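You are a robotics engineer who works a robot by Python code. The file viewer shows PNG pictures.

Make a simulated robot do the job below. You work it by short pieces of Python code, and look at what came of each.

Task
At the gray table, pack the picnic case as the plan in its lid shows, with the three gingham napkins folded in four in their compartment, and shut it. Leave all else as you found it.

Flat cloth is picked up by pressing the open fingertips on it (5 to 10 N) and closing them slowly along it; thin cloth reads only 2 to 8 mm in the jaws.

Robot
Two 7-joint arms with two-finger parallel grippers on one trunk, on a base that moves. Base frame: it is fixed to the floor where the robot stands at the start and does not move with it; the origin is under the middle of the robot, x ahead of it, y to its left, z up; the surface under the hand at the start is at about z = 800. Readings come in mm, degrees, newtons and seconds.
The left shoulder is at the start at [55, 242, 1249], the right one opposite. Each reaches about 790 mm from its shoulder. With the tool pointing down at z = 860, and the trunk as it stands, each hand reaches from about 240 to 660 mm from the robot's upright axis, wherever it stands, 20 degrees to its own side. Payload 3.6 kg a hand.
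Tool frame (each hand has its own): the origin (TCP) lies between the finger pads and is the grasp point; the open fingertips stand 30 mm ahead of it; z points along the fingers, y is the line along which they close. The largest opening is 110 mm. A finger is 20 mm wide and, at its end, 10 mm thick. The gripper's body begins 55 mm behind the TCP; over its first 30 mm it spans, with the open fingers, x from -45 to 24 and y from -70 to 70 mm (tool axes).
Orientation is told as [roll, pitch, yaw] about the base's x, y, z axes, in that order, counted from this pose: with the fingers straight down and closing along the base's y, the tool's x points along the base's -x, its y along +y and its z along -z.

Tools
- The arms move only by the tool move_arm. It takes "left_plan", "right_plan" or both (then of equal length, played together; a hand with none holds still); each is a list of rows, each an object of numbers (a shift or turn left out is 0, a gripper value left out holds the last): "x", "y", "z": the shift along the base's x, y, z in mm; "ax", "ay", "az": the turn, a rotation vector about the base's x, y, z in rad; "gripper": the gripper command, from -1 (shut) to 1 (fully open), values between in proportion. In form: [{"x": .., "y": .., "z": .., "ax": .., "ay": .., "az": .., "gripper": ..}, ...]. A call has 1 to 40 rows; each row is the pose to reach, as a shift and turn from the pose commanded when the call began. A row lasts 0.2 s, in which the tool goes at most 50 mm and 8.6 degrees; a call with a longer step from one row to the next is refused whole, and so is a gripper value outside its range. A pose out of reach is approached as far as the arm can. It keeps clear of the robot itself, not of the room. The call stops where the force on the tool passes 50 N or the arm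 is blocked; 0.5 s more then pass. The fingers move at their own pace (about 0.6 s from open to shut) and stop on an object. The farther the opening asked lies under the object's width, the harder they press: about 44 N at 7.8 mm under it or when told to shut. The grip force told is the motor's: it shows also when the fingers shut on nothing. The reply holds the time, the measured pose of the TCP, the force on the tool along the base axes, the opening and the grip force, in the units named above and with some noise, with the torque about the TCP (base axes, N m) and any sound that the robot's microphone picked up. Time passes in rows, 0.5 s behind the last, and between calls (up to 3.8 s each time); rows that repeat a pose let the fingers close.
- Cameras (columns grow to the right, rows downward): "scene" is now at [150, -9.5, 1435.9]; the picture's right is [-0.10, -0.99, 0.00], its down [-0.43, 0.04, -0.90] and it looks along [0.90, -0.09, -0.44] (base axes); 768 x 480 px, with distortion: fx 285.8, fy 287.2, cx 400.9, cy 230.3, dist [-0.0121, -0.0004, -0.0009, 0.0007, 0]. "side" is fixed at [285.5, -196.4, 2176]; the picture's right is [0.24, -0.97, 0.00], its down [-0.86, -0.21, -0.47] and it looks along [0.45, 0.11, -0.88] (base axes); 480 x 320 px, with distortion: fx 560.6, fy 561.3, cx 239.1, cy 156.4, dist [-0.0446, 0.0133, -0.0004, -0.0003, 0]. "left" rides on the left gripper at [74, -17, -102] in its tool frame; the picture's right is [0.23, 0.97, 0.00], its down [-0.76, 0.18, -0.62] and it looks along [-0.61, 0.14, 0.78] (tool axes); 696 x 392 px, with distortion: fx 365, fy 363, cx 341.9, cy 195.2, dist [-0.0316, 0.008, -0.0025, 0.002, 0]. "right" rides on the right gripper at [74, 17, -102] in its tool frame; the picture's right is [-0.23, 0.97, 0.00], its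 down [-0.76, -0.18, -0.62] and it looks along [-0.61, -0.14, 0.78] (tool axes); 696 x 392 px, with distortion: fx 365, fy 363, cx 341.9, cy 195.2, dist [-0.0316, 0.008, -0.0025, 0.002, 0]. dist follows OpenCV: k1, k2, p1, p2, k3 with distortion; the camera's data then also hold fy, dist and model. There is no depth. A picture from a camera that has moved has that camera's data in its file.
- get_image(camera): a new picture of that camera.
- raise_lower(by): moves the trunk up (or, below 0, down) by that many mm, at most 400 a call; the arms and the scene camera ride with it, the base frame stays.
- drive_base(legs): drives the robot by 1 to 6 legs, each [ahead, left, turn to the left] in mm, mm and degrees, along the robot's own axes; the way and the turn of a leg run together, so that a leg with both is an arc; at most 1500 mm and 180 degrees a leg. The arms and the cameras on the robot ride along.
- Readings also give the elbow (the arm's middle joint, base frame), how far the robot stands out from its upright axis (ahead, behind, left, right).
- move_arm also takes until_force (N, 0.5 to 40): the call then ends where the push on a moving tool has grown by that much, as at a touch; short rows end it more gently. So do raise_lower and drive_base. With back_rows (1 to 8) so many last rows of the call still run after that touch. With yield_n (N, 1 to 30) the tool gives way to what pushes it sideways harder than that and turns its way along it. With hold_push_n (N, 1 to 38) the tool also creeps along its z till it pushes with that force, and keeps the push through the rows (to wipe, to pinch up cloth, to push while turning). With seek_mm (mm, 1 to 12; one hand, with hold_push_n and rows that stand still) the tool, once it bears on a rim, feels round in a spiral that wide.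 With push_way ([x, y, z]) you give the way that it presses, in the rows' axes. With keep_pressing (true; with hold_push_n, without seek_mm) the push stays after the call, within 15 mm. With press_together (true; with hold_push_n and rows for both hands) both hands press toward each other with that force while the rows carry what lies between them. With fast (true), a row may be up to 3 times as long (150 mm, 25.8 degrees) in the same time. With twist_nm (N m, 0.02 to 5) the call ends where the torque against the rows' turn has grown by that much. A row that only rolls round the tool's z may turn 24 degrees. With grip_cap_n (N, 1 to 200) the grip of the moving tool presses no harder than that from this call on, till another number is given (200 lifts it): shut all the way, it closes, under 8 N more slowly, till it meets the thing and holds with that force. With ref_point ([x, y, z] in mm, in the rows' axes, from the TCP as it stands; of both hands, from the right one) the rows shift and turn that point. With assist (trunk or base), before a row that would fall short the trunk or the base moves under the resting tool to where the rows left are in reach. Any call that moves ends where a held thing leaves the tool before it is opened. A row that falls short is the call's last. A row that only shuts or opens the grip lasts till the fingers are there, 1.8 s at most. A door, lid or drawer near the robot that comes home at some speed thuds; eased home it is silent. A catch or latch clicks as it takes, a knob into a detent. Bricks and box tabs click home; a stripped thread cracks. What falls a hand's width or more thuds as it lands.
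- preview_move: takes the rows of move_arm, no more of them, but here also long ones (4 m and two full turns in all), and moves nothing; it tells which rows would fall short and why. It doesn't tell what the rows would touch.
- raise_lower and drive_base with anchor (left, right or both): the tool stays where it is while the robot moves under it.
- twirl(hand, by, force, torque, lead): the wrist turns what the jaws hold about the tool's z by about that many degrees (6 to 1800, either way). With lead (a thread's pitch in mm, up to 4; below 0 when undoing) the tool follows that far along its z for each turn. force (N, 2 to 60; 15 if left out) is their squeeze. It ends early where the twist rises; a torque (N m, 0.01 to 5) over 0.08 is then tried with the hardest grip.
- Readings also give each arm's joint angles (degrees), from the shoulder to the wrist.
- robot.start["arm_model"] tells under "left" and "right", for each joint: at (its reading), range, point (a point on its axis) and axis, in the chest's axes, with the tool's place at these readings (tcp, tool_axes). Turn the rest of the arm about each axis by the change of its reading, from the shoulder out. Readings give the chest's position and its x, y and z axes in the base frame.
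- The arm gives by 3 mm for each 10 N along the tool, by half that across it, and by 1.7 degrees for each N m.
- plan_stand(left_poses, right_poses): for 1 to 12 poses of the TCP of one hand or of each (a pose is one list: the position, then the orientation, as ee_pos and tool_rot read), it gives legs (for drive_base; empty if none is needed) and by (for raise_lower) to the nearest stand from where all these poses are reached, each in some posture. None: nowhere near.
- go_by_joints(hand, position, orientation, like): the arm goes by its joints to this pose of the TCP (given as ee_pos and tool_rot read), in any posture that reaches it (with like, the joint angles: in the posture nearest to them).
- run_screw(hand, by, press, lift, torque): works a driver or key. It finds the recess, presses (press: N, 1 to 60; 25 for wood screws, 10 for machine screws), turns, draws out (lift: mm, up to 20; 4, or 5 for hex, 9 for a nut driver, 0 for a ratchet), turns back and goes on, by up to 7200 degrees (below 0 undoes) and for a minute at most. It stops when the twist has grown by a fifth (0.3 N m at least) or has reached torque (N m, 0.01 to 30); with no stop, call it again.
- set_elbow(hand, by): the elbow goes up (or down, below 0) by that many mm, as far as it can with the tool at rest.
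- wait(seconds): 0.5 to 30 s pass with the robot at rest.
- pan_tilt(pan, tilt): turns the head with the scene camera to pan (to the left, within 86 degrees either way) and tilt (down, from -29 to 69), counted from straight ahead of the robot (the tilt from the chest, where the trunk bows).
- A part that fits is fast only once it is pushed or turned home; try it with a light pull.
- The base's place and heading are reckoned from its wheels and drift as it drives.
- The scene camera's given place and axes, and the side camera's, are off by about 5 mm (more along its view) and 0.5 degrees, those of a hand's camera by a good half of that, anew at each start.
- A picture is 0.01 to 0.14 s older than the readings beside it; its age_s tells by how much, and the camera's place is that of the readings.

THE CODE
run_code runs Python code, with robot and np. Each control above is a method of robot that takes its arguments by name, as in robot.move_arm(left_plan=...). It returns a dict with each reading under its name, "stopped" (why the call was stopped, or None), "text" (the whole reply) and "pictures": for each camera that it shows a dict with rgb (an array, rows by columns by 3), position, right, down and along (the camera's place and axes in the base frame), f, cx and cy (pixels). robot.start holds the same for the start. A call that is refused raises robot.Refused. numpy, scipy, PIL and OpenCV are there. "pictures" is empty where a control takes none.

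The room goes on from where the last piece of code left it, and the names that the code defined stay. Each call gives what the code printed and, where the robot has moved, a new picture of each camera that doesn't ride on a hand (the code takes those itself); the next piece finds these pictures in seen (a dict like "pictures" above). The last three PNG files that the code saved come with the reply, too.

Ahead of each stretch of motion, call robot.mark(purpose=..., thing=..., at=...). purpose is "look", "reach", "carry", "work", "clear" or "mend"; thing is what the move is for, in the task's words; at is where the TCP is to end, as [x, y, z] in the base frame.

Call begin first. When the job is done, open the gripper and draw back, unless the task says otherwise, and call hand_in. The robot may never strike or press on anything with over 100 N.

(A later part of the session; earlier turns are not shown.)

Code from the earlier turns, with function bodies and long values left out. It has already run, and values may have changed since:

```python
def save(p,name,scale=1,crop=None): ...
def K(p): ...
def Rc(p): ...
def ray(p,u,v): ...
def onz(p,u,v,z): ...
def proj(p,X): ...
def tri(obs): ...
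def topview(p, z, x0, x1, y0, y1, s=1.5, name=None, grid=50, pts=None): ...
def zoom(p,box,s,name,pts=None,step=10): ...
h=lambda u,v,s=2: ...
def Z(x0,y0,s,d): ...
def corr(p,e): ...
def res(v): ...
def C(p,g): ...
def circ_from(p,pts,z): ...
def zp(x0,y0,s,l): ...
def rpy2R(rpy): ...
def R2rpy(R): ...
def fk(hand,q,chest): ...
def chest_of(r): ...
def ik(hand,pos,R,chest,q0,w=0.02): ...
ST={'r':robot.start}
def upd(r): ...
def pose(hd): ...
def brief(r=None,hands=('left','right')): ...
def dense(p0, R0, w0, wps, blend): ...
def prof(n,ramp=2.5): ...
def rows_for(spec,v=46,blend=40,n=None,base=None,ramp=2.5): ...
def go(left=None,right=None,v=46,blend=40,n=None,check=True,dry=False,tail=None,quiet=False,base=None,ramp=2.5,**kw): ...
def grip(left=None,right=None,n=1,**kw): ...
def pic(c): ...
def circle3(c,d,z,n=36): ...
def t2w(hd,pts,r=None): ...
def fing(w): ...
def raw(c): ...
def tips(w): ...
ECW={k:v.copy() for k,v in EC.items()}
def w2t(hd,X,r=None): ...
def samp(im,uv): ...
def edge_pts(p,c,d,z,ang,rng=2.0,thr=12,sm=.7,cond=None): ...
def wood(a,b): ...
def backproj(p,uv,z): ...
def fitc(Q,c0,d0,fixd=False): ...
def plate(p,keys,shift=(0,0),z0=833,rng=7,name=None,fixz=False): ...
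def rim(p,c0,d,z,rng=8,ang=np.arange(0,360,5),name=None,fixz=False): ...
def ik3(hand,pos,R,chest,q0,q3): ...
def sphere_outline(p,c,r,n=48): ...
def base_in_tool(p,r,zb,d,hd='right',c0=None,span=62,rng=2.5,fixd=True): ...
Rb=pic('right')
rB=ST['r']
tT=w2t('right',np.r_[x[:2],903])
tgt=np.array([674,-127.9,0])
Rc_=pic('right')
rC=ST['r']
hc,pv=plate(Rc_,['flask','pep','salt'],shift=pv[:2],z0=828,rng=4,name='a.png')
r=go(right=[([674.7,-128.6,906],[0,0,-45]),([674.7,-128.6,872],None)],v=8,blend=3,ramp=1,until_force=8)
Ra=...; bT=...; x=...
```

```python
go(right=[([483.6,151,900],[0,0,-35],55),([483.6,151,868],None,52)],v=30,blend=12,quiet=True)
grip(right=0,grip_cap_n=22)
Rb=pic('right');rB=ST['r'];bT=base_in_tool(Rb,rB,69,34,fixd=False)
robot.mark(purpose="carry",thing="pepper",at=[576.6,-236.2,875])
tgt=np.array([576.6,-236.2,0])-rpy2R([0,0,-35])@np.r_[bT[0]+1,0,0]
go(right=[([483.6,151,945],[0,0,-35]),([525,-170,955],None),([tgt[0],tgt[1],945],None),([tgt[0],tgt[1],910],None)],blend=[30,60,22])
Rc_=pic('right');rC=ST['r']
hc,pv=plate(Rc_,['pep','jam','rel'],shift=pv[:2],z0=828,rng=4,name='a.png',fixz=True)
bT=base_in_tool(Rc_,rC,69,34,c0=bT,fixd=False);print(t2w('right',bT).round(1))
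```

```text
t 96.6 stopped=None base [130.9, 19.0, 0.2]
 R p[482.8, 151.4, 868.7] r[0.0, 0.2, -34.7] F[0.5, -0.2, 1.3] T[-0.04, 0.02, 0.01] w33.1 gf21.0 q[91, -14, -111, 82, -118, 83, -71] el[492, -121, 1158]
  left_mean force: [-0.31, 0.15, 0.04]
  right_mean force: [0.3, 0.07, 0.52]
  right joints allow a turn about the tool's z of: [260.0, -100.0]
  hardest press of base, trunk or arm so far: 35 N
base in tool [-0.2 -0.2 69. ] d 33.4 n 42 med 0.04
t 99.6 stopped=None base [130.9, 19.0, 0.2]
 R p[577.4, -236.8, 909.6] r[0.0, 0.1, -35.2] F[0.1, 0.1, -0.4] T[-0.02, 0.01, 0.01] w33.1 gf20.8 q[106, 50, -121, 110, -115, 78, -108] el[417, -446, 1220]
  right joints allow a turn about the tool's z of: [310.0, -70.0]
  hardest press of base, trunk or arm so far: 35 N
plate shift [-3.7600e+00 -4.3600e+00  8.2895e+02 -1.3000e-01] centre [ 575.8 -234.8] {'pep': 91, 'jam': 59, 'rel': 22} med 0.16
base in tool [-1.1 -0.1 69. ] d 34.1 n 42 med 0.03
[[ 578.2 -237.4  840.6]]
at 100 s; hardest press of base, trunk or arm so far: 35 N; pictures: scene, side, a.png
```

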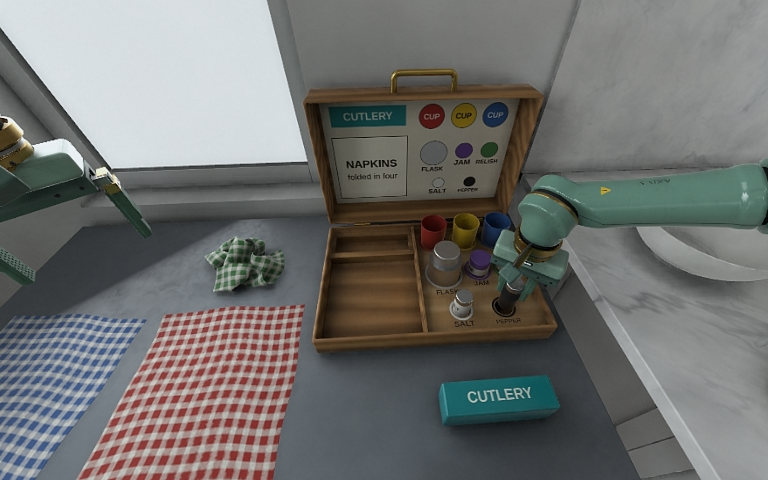

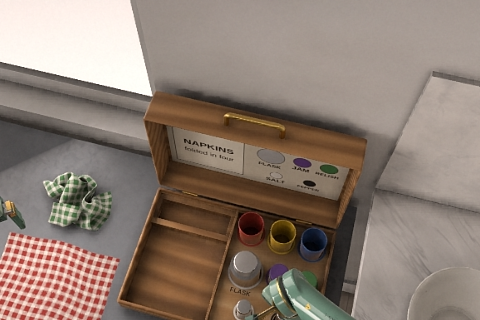

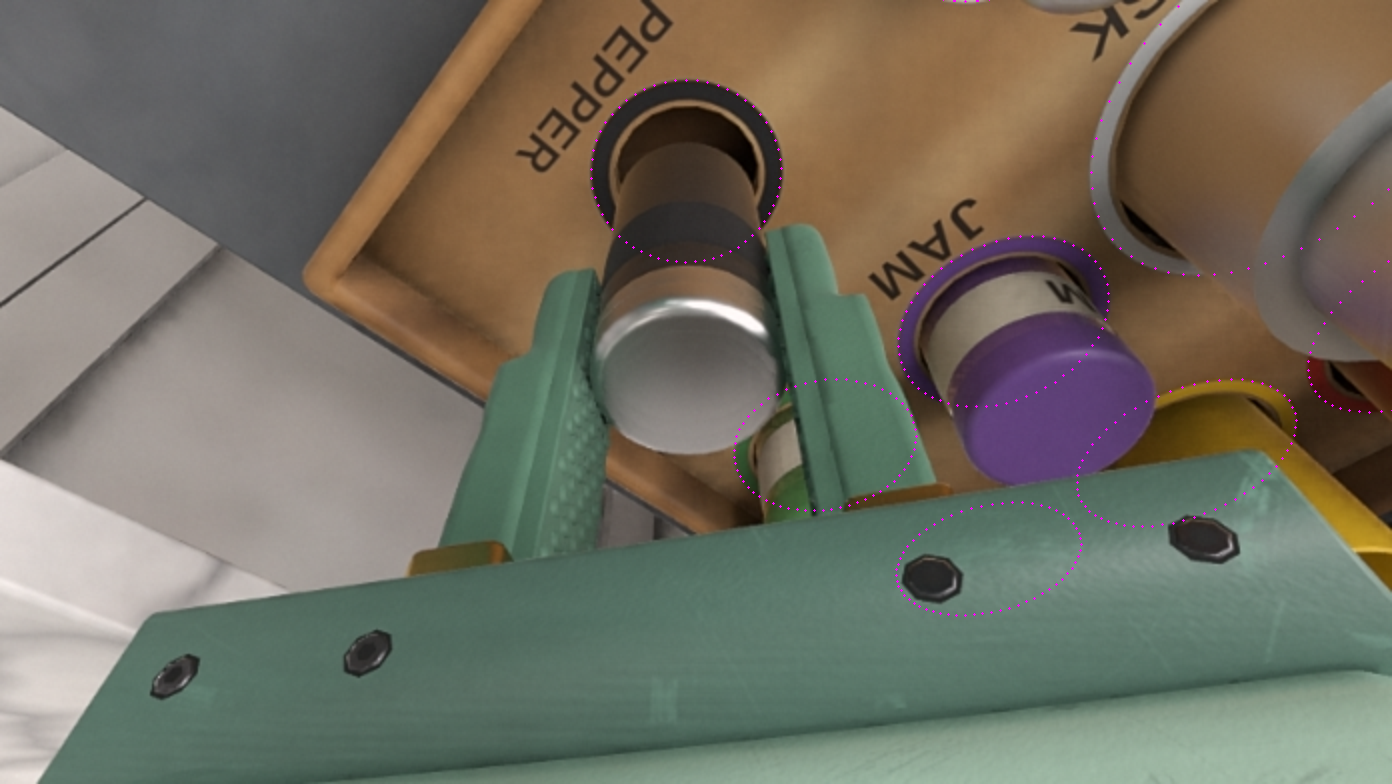

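```python
r=go(right=[([575.5,-234.7,904],[0,0,-35]),([575.5,-234.7,868],None)],v=8,blend=3,ramp=1,until_force=6)
if r['right_ee_pos'][2]<879:
    robot.mark(purpose="clear",thing="pepper",at=[575.5,-234.7,935])
    grip(right=48)
    for yc in (-164,-184):
        go(right=[([575.5,-234.7,940],[0,0,-35],50),([410,yc,925],[0,0,-91],72),([410,yc,856],None,72),([415,yc,900],None,72),([480,-60,940],None,72)],blend=[25,3,3,3],dry=True)
    ch=chest_of(ST['r']);print(ik3('right',np.array([410,-164,856.]),rpy2R([0,0,-91]),ch,np.array([100,60,-120,135,-130,80,-30.]),-122))
    Sx=pic('scene');topview(Sx,857,330,520,-290,-30,4,'a.png',grid=20)
```

```text
t 101.8 stopped=stopped in row 6 (right hand): the force on the tool changed by as much as was asked; the commanded pose now lies on the row's line, as far along as the tool got base [130.9, 19.0, 0.3]
 R p[575.9, -234.4, 876.8] r[0.0, 0.1, -35.2] F[0.3, -0.2, -0.9] T[0.03, 0.04, 0.01] w33.1 gf21.1 q[102, 49, -121, 108, -117, 74, -106] el[423, -441, 1202]
  right joints allow a turn about the tool's z of: [310.0, -70.0]
  hardest press of base, trunk or arm so far: 35 N
  stopped in row 6 (right hand): the force on the tool changed by as much as was asked; the commanded pose now lies on the row's line, as far along as the tool got
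t 102.3 stopped=None base [130.9, 19.0, 0.2]
 R p[575.3, -234.5, 876.5] r[0.0, 0.1, -34.7] F[0.3, 0.1, -0.2] T[-0.01, 0.04, 0.01] w48.2 gf0.1 q[102, 49, -121, 108, -117, 74, -106] el[423, -441, 1202]
  left_mean force: [-0.3, 0.31, -0.07]
  right_mean force: [0.26, -0.05, -0.17]
  right joints allow a turn about the tool's z of: [310.0, -70.0]
  hardest press of base, trunk or arm so far: 35 N
16 rows: every row is in reach
16 rows: right hand would fall short: row 9 (row 9: joint 4 at its end (1 is at the shoulder); short by 7.0 mm and 2.0 degrees; another posture of the arm reaches the last pose; with assist the robot looks for a place from which the rows are in reach)
(array([  91.,   46., -122.,  138., -147.,   83.,  -14.]), np.float64(0.0), array([ 428., -431., 1157.]))
at 102 s; hardest press of base, trunk or arm so far: 35 N; pictures: scene, side, a.png
```

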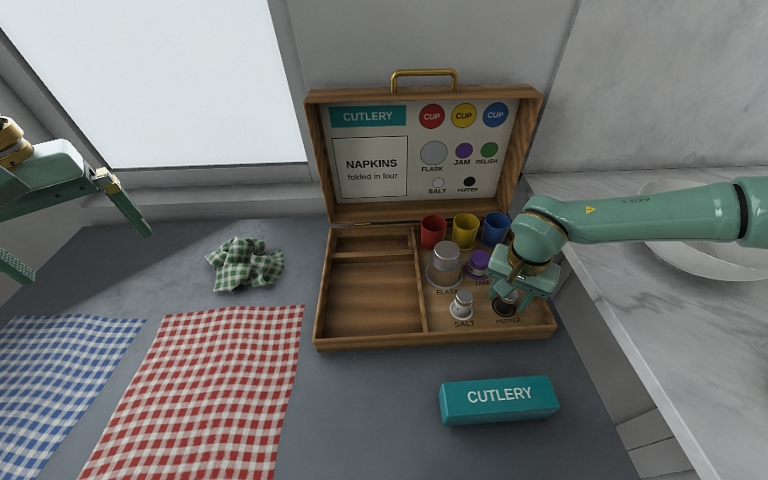

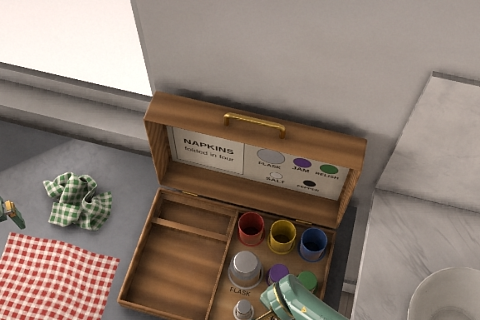

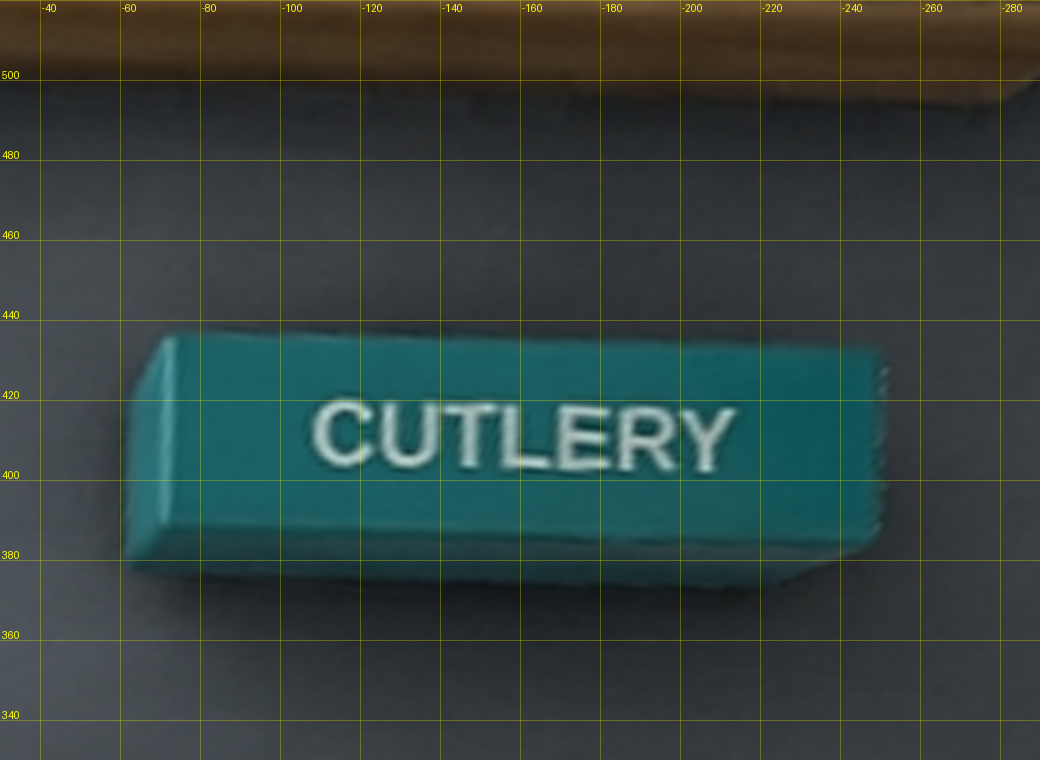

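```python
robot.mark(purpose="reach",thing="cutlery box",at=[410,-163,856])
go(right=[([575.5,-234.7,940],[0,0,-35],50),([410,-162,918],[0,0,-91.3],72)],blend=25)
Ra=pic('right');topview(Ra,856,340,480,-290,-40,5,'a.png',grid=10);save(Ra,'b.png',1.5)
```

```text
NOT MOVED: right hand would fall short: row 11 (row 11: joint 4 at its end (1 is at the shoulder); short by 5.0 mm and 1.0 degrees; the last pose is in reach with the trunk moved by 50.0 mm; with assist the robot looks for a place from which the rows are in reach)
Traceback (most recent call last):
  File "code47", line 3, in <module>
    go(right=[([575.5,-234.7,940],[0,0,-35],50),([410,-162,918],[0,0,-91.3],72)],blend=25)
    ~~^^^^^^^^^^^^^^^^^^^^^^^^^^^^^^^^^^^^^^^^^^^^^^^^^^^^^^^^^^^^^^^^^^^^^^^^^^^^^^^^^^^^
  File "code11", line 62, in go
    print('NOT MOVED:',pv['text']);raise RuntimeError('short')
                                   ^^^^^^^^^^^^^^^^^^^^^^^^^^^
RuntimeError: short
at 102 s; hardest press of base, trunk or arm so far: 35 N; pictures: scene, side
```

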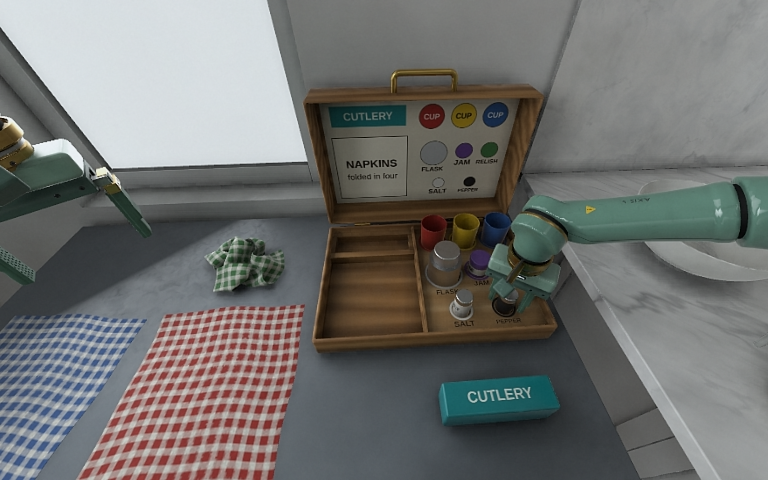

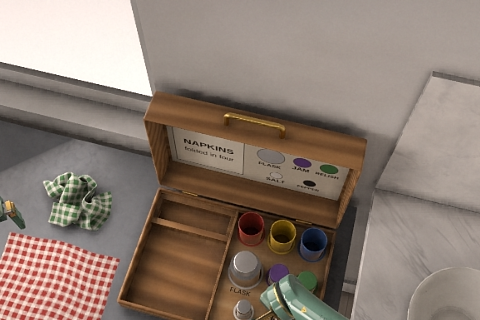

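```python
go(right=[([575.5,-234.7,945],[0,0,-35],50),([500,-170,945],[0,0,-70],64),([414,-108,912],[0,0,-91.3],72)],blend=[20,40])
Ra=pic('right');topview(Ra,856,340,480,-290,-40,5,'a.png',grid=10);save(Ra,'b.png',1.5)
```

```text
t 105.1 stopped=None base [130.9, 19.0, 0.2]
 R p[414.7, -108.0, 912.5] r[-0.2, -0.1, -91.4] F[0.3, 0.2, 0.1] T[-0.02, 0.03, 0.01] w72.2 gf0.0 q[93, 36, -110, 140, -138, 94, -11] el[465, -385, 1172]
  right joints allow a turn about the tool's z of: [210.0, -190.0]
  hardest press of base, trunk or arm so far: 35 N
at 105 s; hardest press of base, trunk or arm so far: 35 N; pictures: scene, side, a.png, b.png
```

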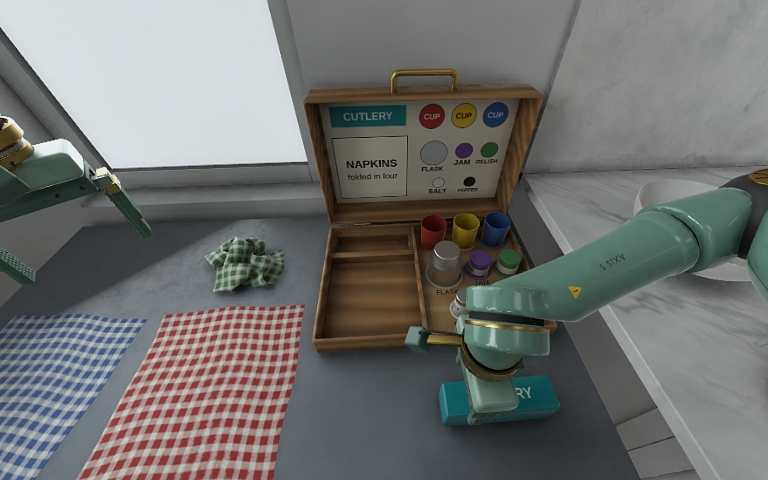

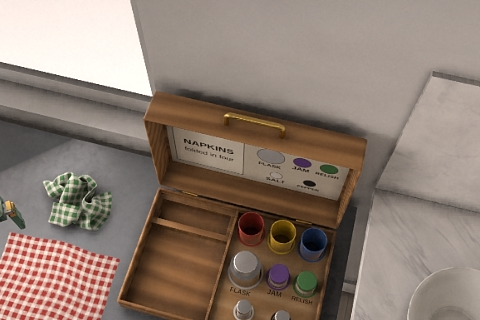

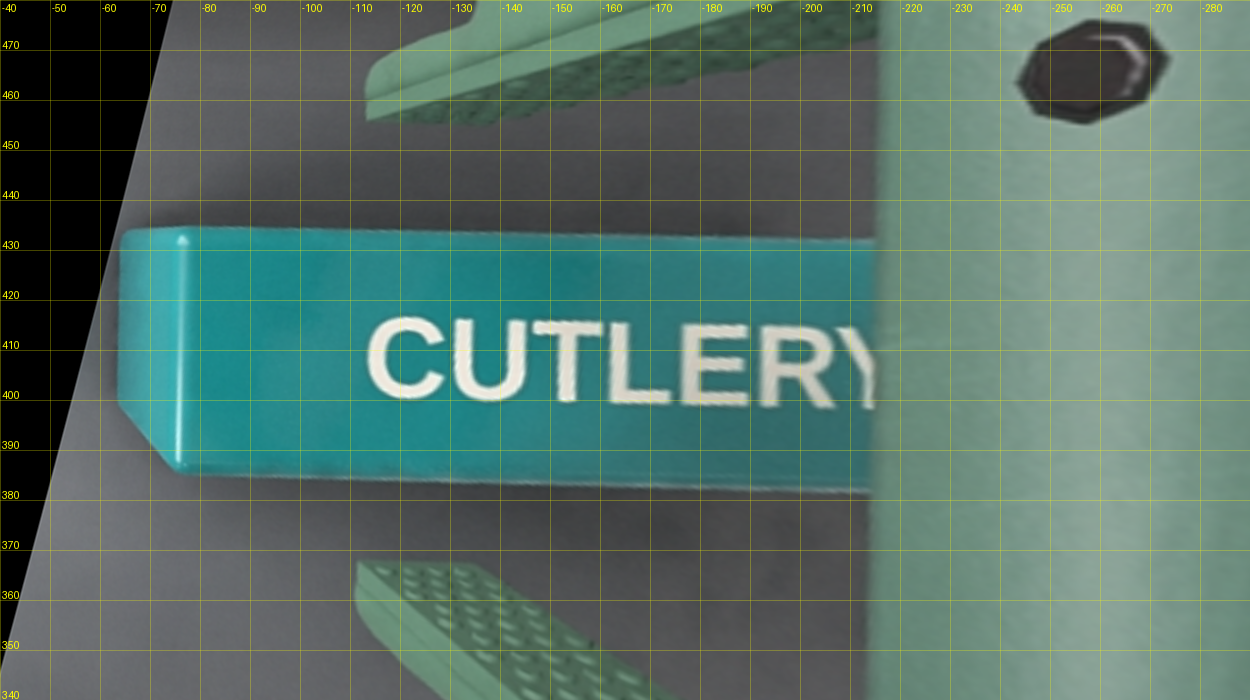

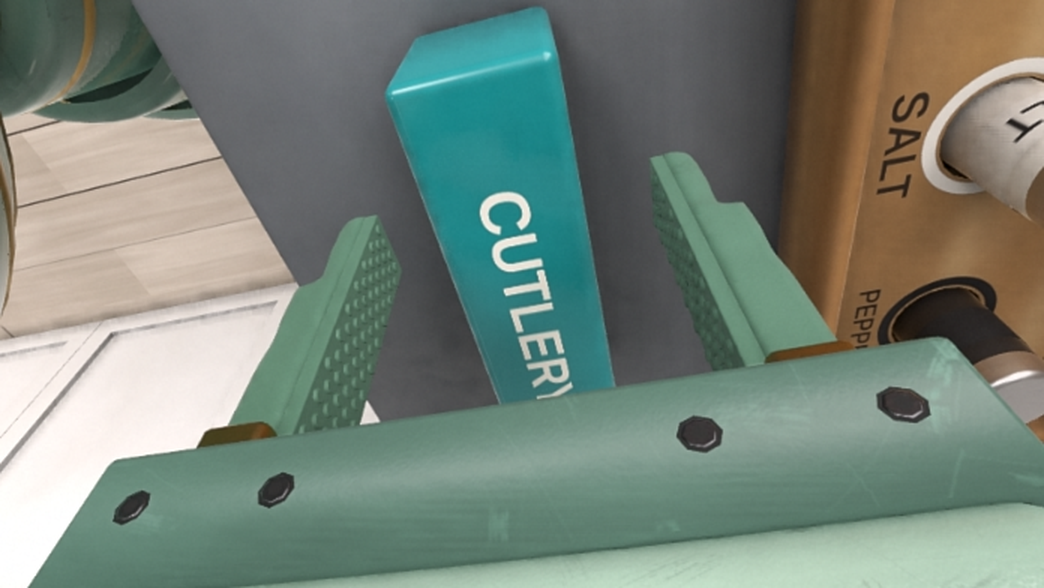

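```python
Rk0=Ra;rK0=ST['r']
go(right=[([409,-150,885],[0,0,-91.3],70),([408.3,-158,858],None,66)],v=30,blend=15)
grip(right=0,grip_cap_n=44)
Rb=pic('right');rB=ST['r'];topview(Rb,860,360,460,-240,-90,7,'a.png',grid=10)
ch=chest_of(ST['r']);q=np.array([100,10,-115,45,-98,88,-90.])
for by in (150,200,250):
  for dz,dx in ((0,0),(-55,16),(-105,31)):
    print(by,dz,ik3('right',np.array([780,38,865.]),rpy2R([0,0,-91]),(ch[0]+[dx,by,dz],ch[1]),q,-115))
```

```text
t 106.5 stopped=None base [130.9, 19.0, 0.2]
 R p[408.4, -158.4, 857.3] r[0.1, 0.0, -91.5] F[0.1, -0.3, 0.0] T[0.04, 0.02, 0.01] w66.2 gf0.1 q[89, 46, -120, 139, -148, 86, -13] el[430, -427, 1152]
  right joints allow a turn about the tool's z of: [210.0, -180.0]
  hardest press of base, trunk or arm so far: 35 N
t 107.7 stopped=None base [130.9, 19.0, 0.2]
 R p[408.2, -158.4, 857.8] r[0.0, 0.0, -91.5] F[-0.5, -0.7, 1.5] T[0.26, -0.01, 0.01] w49.8 gf43.8 q[89, 46, -120, 139, -147, 86, -13] el[430, -427, 1152]
  left_mean force: [-0.34, -0.01, 0.07]
  right_mean force: [-0.15, -0.28, 0.89]
  right joints allow a turn about the tool's z of: [210.0, -180.0]
  hardest press of base, trunk or arm so far: 35 N
150 0 (array([  86.,   -6., -115.,   11.,  -94.,   87.,  -98.]), np.float64(4.6), array([ 498.,  -15., 1126.]))
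150 -55 (array([  97.,    7., -115.,   41.,  -96.,   87.,  -83.]), np.float64(0.0), array([ 528.,  -83., 1129.]))
150 -105 (array([ 104.,   12., -115.,   53.,  -97.,   90.,  -78.]), np.float64(0.0), array([ 540., -111., 1119.]))
200 0 (array([  87.,    2., -115.,   17.,  -94.,   86., -100.]), np.float64(0.0), array([ 504.,   -4., 1131.]))
200 -55 (array([  98.,   14., -115.,   46.,  -97.,   86.,  -85.]), np.float64(0.0), array([ 524.,  -72., 1134.]))
200 -105 (array([ 105.,   19., -115.,   57.,  -98.,   89.,  -81.]), np.float64(0.0), array([ 533.,  -98., 1121.]))
250 0 (array([  88.,    9., -115.,   24.,  -93.,   84., -101.]), np.float64(0.0), array([ 505.,    4., 1138.]))
250 -55 (array([  98.,   20., -115.,   48.,  -97.,   86.,  -89.]), np.float64(0.0), array([ 517.,  -53., 1135.]))
250 -105 (array([ 105.,   25., -115.,   59.,  -99.,   89.,  -85.]), np.float64(0.0), array([ 523.,  -79., 1121.]))
at 108 s; hardest press of base, trunk or arm so far: 35 N; pictures: scene, side, a.png
```

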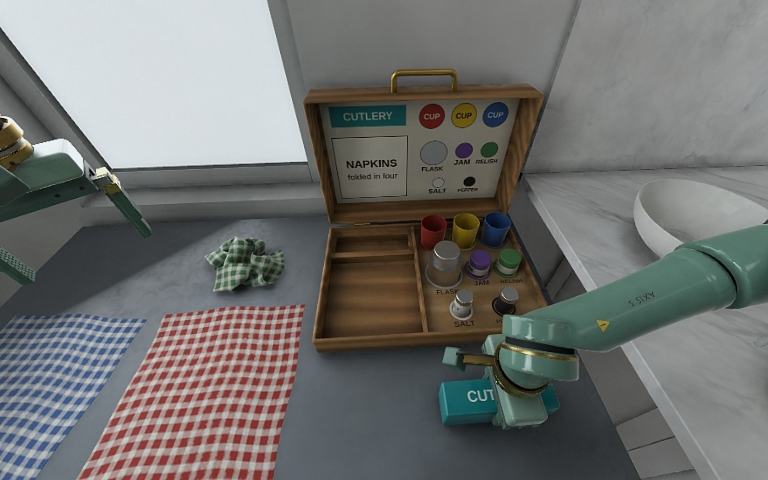

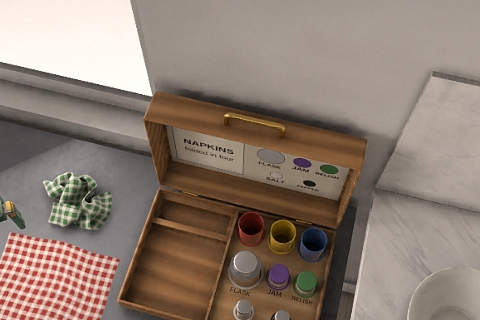

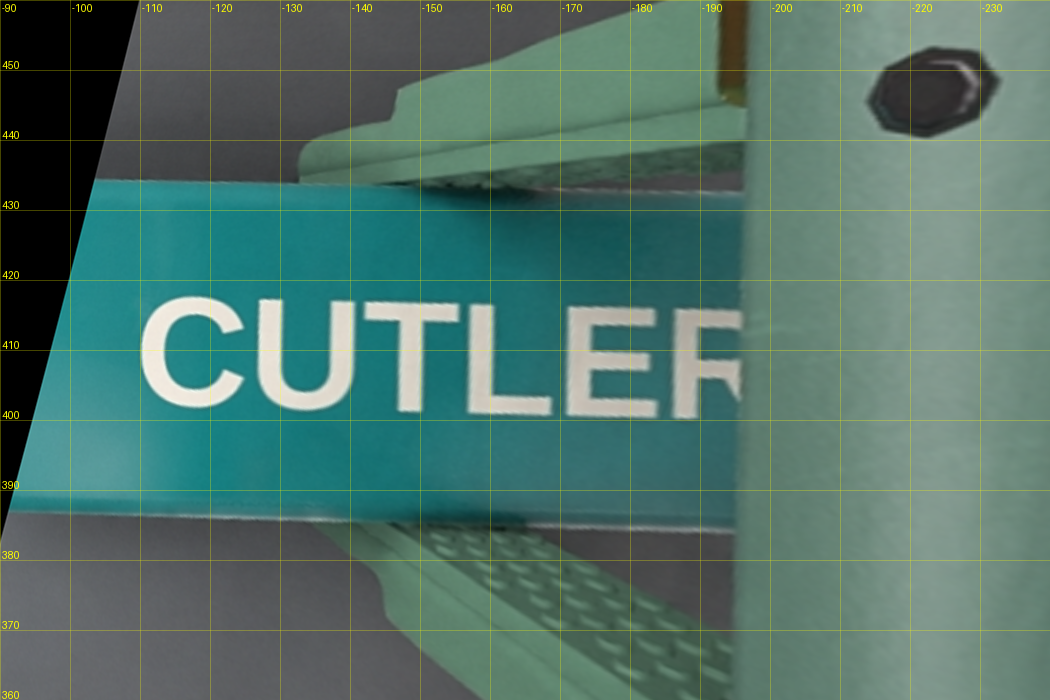

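```python
boxT=w2t('right',[408.6,-163.5,856],rB);print(boxT)
robot.mark(purpose="carry",thing="cutlery box",at=[780,40,865])
go(right=[([412,-152,885],[0,0,-91.3]),([440,-130,975],None),([600,-215,1010],None)],blend=[15,40])
robot.mark(purpose="look",thing="room to the left of the robot",at=[600,-215,1010])
r=upd(robot.pan_tilt(pan=55,tilt=42))
S6=pic('scene');save(S6,'a.png',2)
```

```text
[-5.08778158  0.53336537  1.8       ]
t 109.8 stopped=None base [130.9, 19.0, 0.2]
 R p[599.8, -215.4, 1009.8] r[0.1, -0.2, -91.3] F[0.0, -0.2, -2.2] T[0.03, 0.0, 0.01] w49.8 gf43.9 q[111, 49, -108, 108, -113, 96, -60] el[421, -438, 1246]
  right joints allow a turn about the tool's z of: [260.0, -110.0]
  hardest press of base, trunk or arm so far: 35 N
at 112 s; hardest press of base, trunk or arm so far: 35 N; pictures: scene, side, a.png
```

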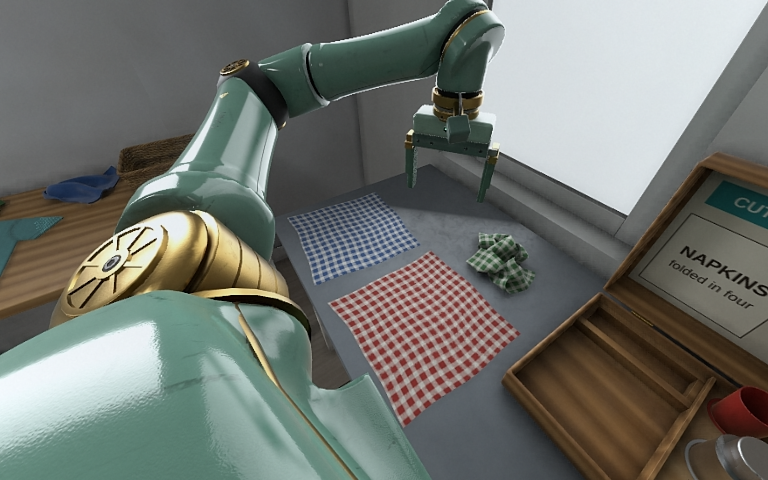

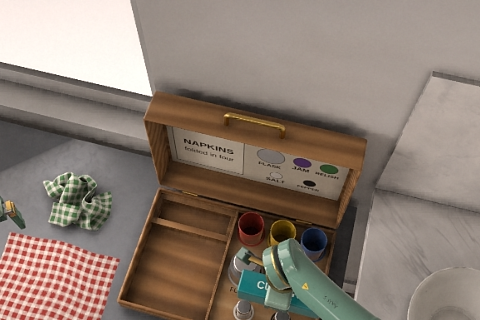

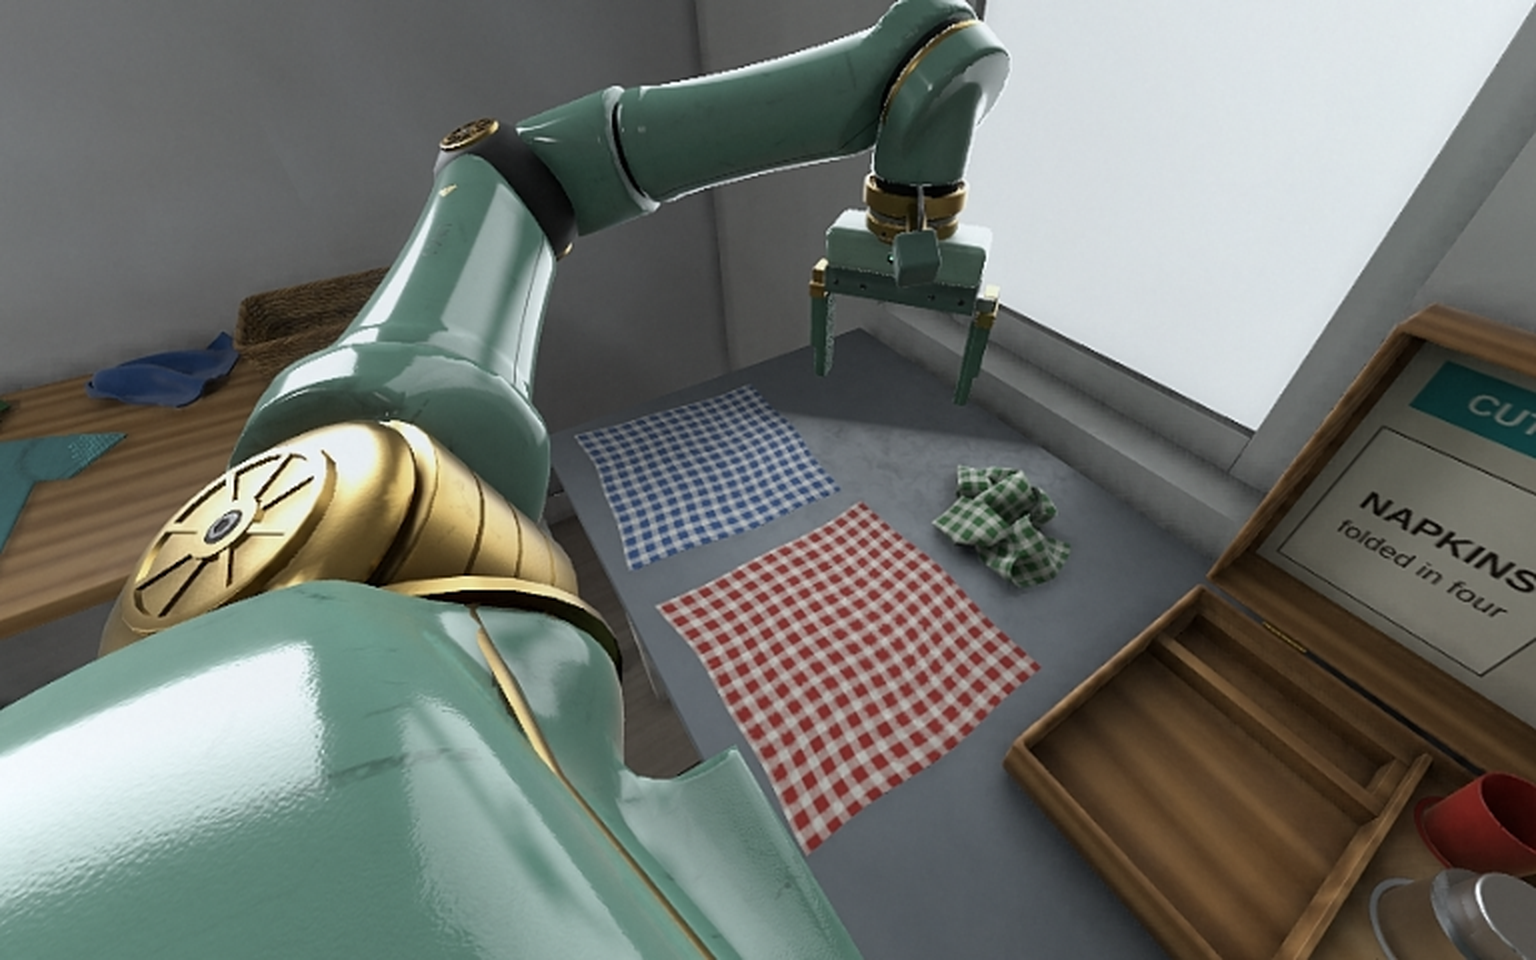

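```python
robot.mark(purpose="carry",thing="cutlery box",at=[780,40,865])
r=upd(robot.drive_base(legs=[[0,320,0]]));brief();print(r['stands out'])
r=upd(robot.raise_lower(by=-55));brief();print(r['chest position'])
r=upd(robot.pan_tilt(pan=0,tilt=50))
S7=pic('scene');Rc_=pic('right');rC=ST['r'];save(Rc_,'a.png',1.5)
hc,pv2=plate(Rc_,['salt','flask','pep'],shift=pv[:2],z0=828,rng=12)
```

```text
t 114.0 stopped=None base [134.3, 342.0, 0.4]
 L p[550.8, 698.6, 1124.5] r[0.1, 0.0, 35.1] F[-0.2, -0.2, 0.1] T[0.0, -0.02, -0.01] w110.1 gf0.2 q[116, 70, -90, 111, -125, 130, -150] el[323, 864, 1242]
 R p[601.8, 104.3, 1009.0] r[0.1, -0.2, -91.0] F[0.5, 0.2, -2.4] T[-0.04, 0.07, 0.01] w49.8 gf43.9 q[111, 49, -108, 108, -113, 96, -60] el[424, -119, 1246]
  hardest press of base, trunk or arm so far: 35 N
[530.0, 290.0, 590.0, 530.0]
t 115.3 stopped=None base [134.2, 341.7, 0.4]
 L p[549.3, 699.3, 1069.9] r[0.2, 0.0, 35.1] F[-0.1, -0.2, 0.2] T[0.03, 0.01, -0.01] w110.1 gf0.0 q[115, 73, -85, 115, -127, 133, -150] el[331, 869, 1180]
 R p[600.7, 105.0, 955.3] r[0.2, -0.2, -91.0] F[0.3, 0.2, -2.7] T[-0.02, 0.06, 0.0] w49.8 gf43.9 q[107, 52, -99, 112, -120, 103, -60] el[435, -130, 1169]
  hardest press of base, trunk or arm so far: 35 N
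[196.8, 337.4, 1151.1]
plate shift [ -8.34   6.42 828.     0.  ] centre [ 573.1 -134. ] {'salt': 0, 'flask': 1, 'pep': 0} med 0.0
at 117 s; hardest press of base, trunk or arm so far: 35 N; pictures: scene, side, a.png
```

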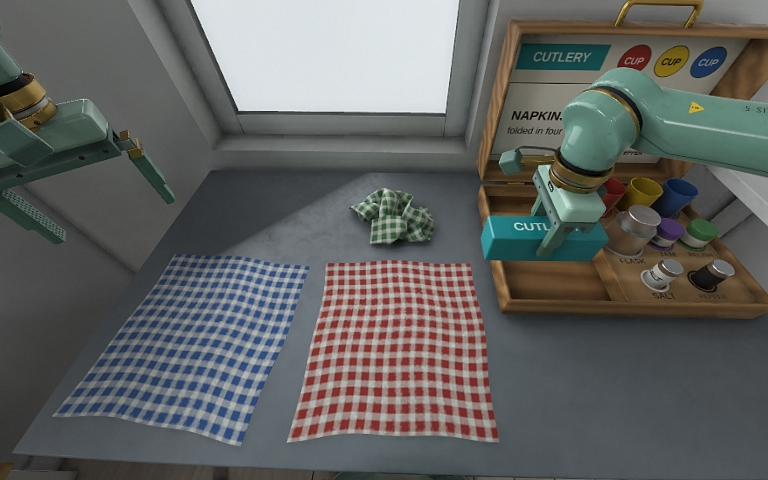

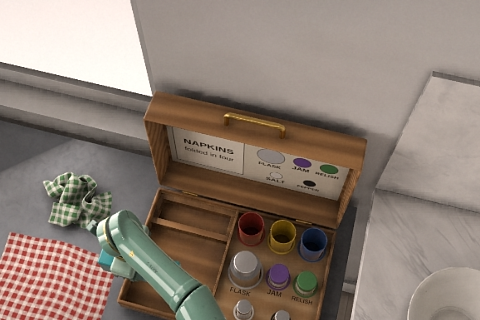

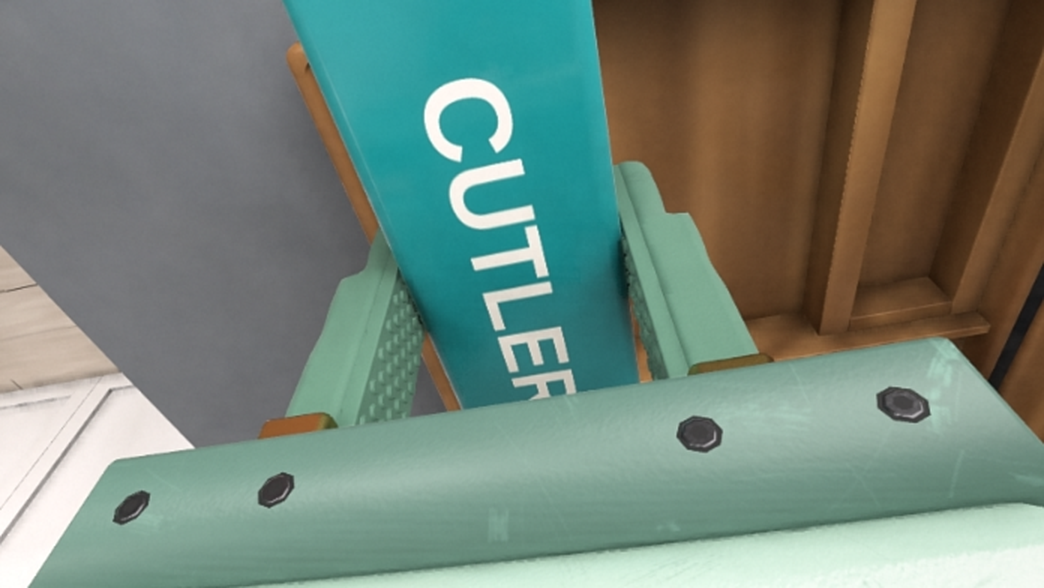

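```python
topview(Rc_,828,700,860,-100,160,5,'a.png',grid=10)
topview(S7,828,700,860,-100,160,5,'b.png',grid=10)
Dn=corr(raw('side'),ECW['side']);topview(Dn,832.5,700,860,-100,160,5,'c.png',grid=10)
```

```text
at 117 s; hardest press of base, trunk or arm so far: 35 N; pictures: a.png, b.png, c.png
```

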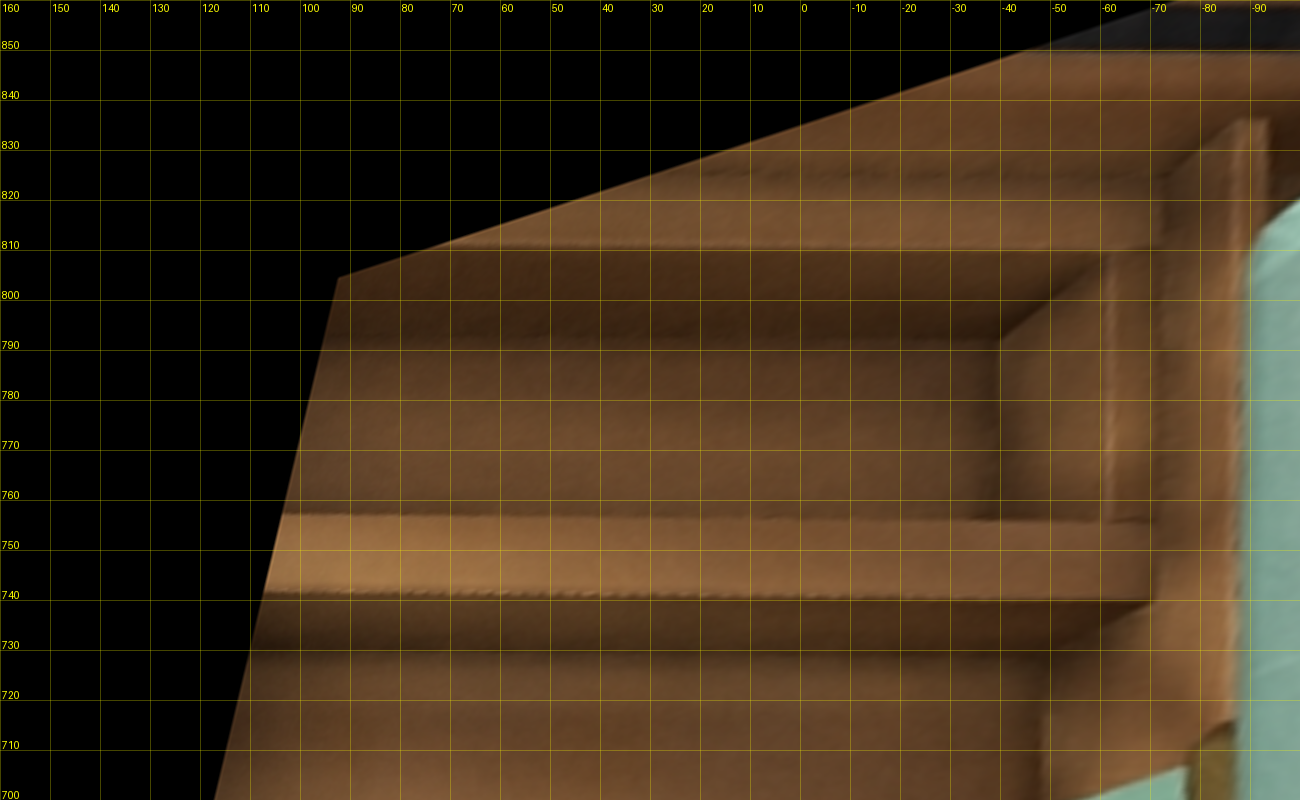

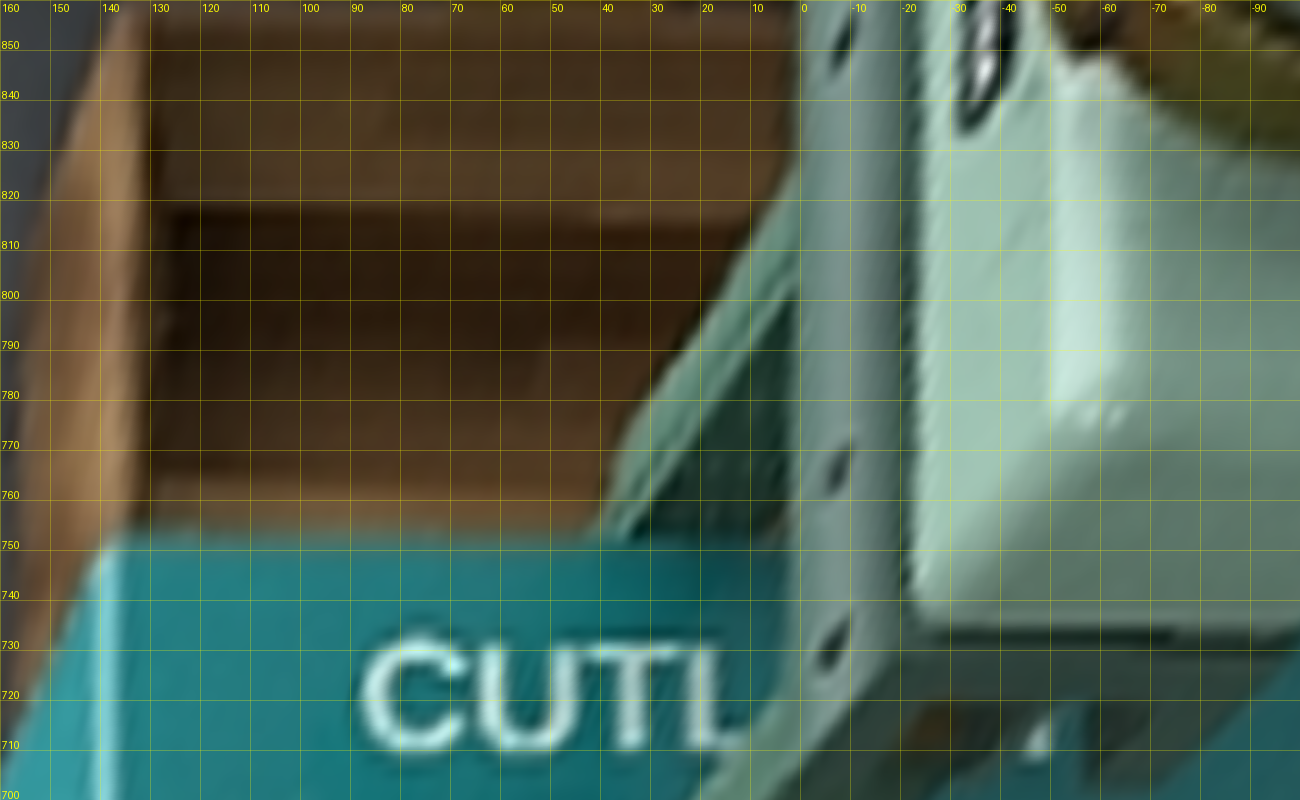

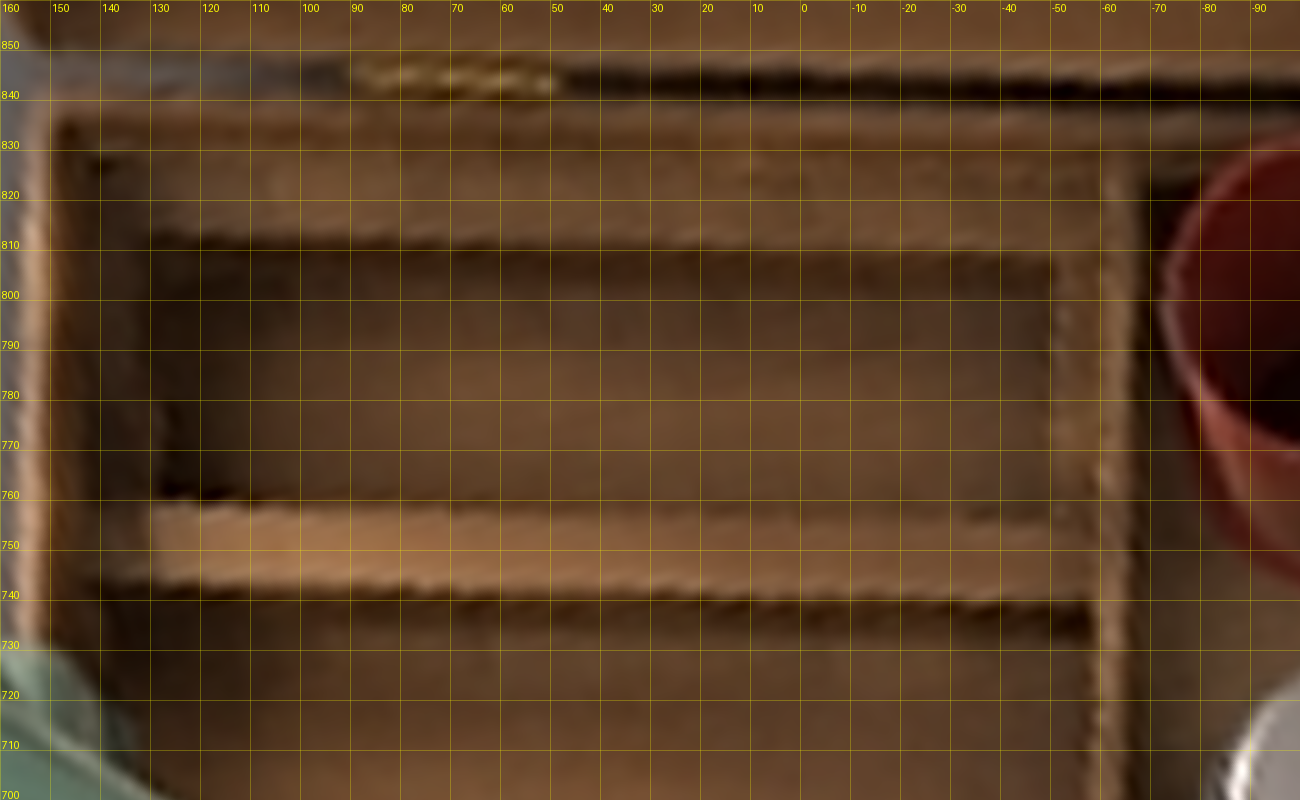

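```python
Rk1=Rc_
go(right=[([740,42,925],[0,0,-90.5]),([783,36.5,915],None),([783,36.5,897],None)],blend=[40,12])
Rc_=pic('right');rC=ST['r'];save(Rc_,'a.png',1.5)
topview(Rc_,828,720,850,-100,100,6,'b.png',grid=10)
S8=pic('scene');bx=t2w('right',[[boxT[0]+sx*90,boxT[1]+sy*25,z] for sx in(-1,1) for sy in (-1,1) for z in (1.8,58.8)]);zoom(S8,(460,150,620,250),8,'c.png',pts=bx)
```

```text
t 118.7 stopped=None base [134.3, 341.7, 0.4]
 R p[782.6, 36.1, 897.3] r[0.2, 0.0, -90.5] F[0.0, 0.0, -2.2] T[0.0, 0.0, 0.01] w49.8 gf44.1 q[99, 30, -101, 50, -112, 96, -99] el[504, -32, 1134]
  right joints allow a turn about the tool's z of: [280.0, -70.0]
  hardest press of base, trunk or arm so far: 35 N
at 119 s; hardest press of base, trunk or arm so far: 35 N; pictures: scene, side, a.png, b.png, c.png
```

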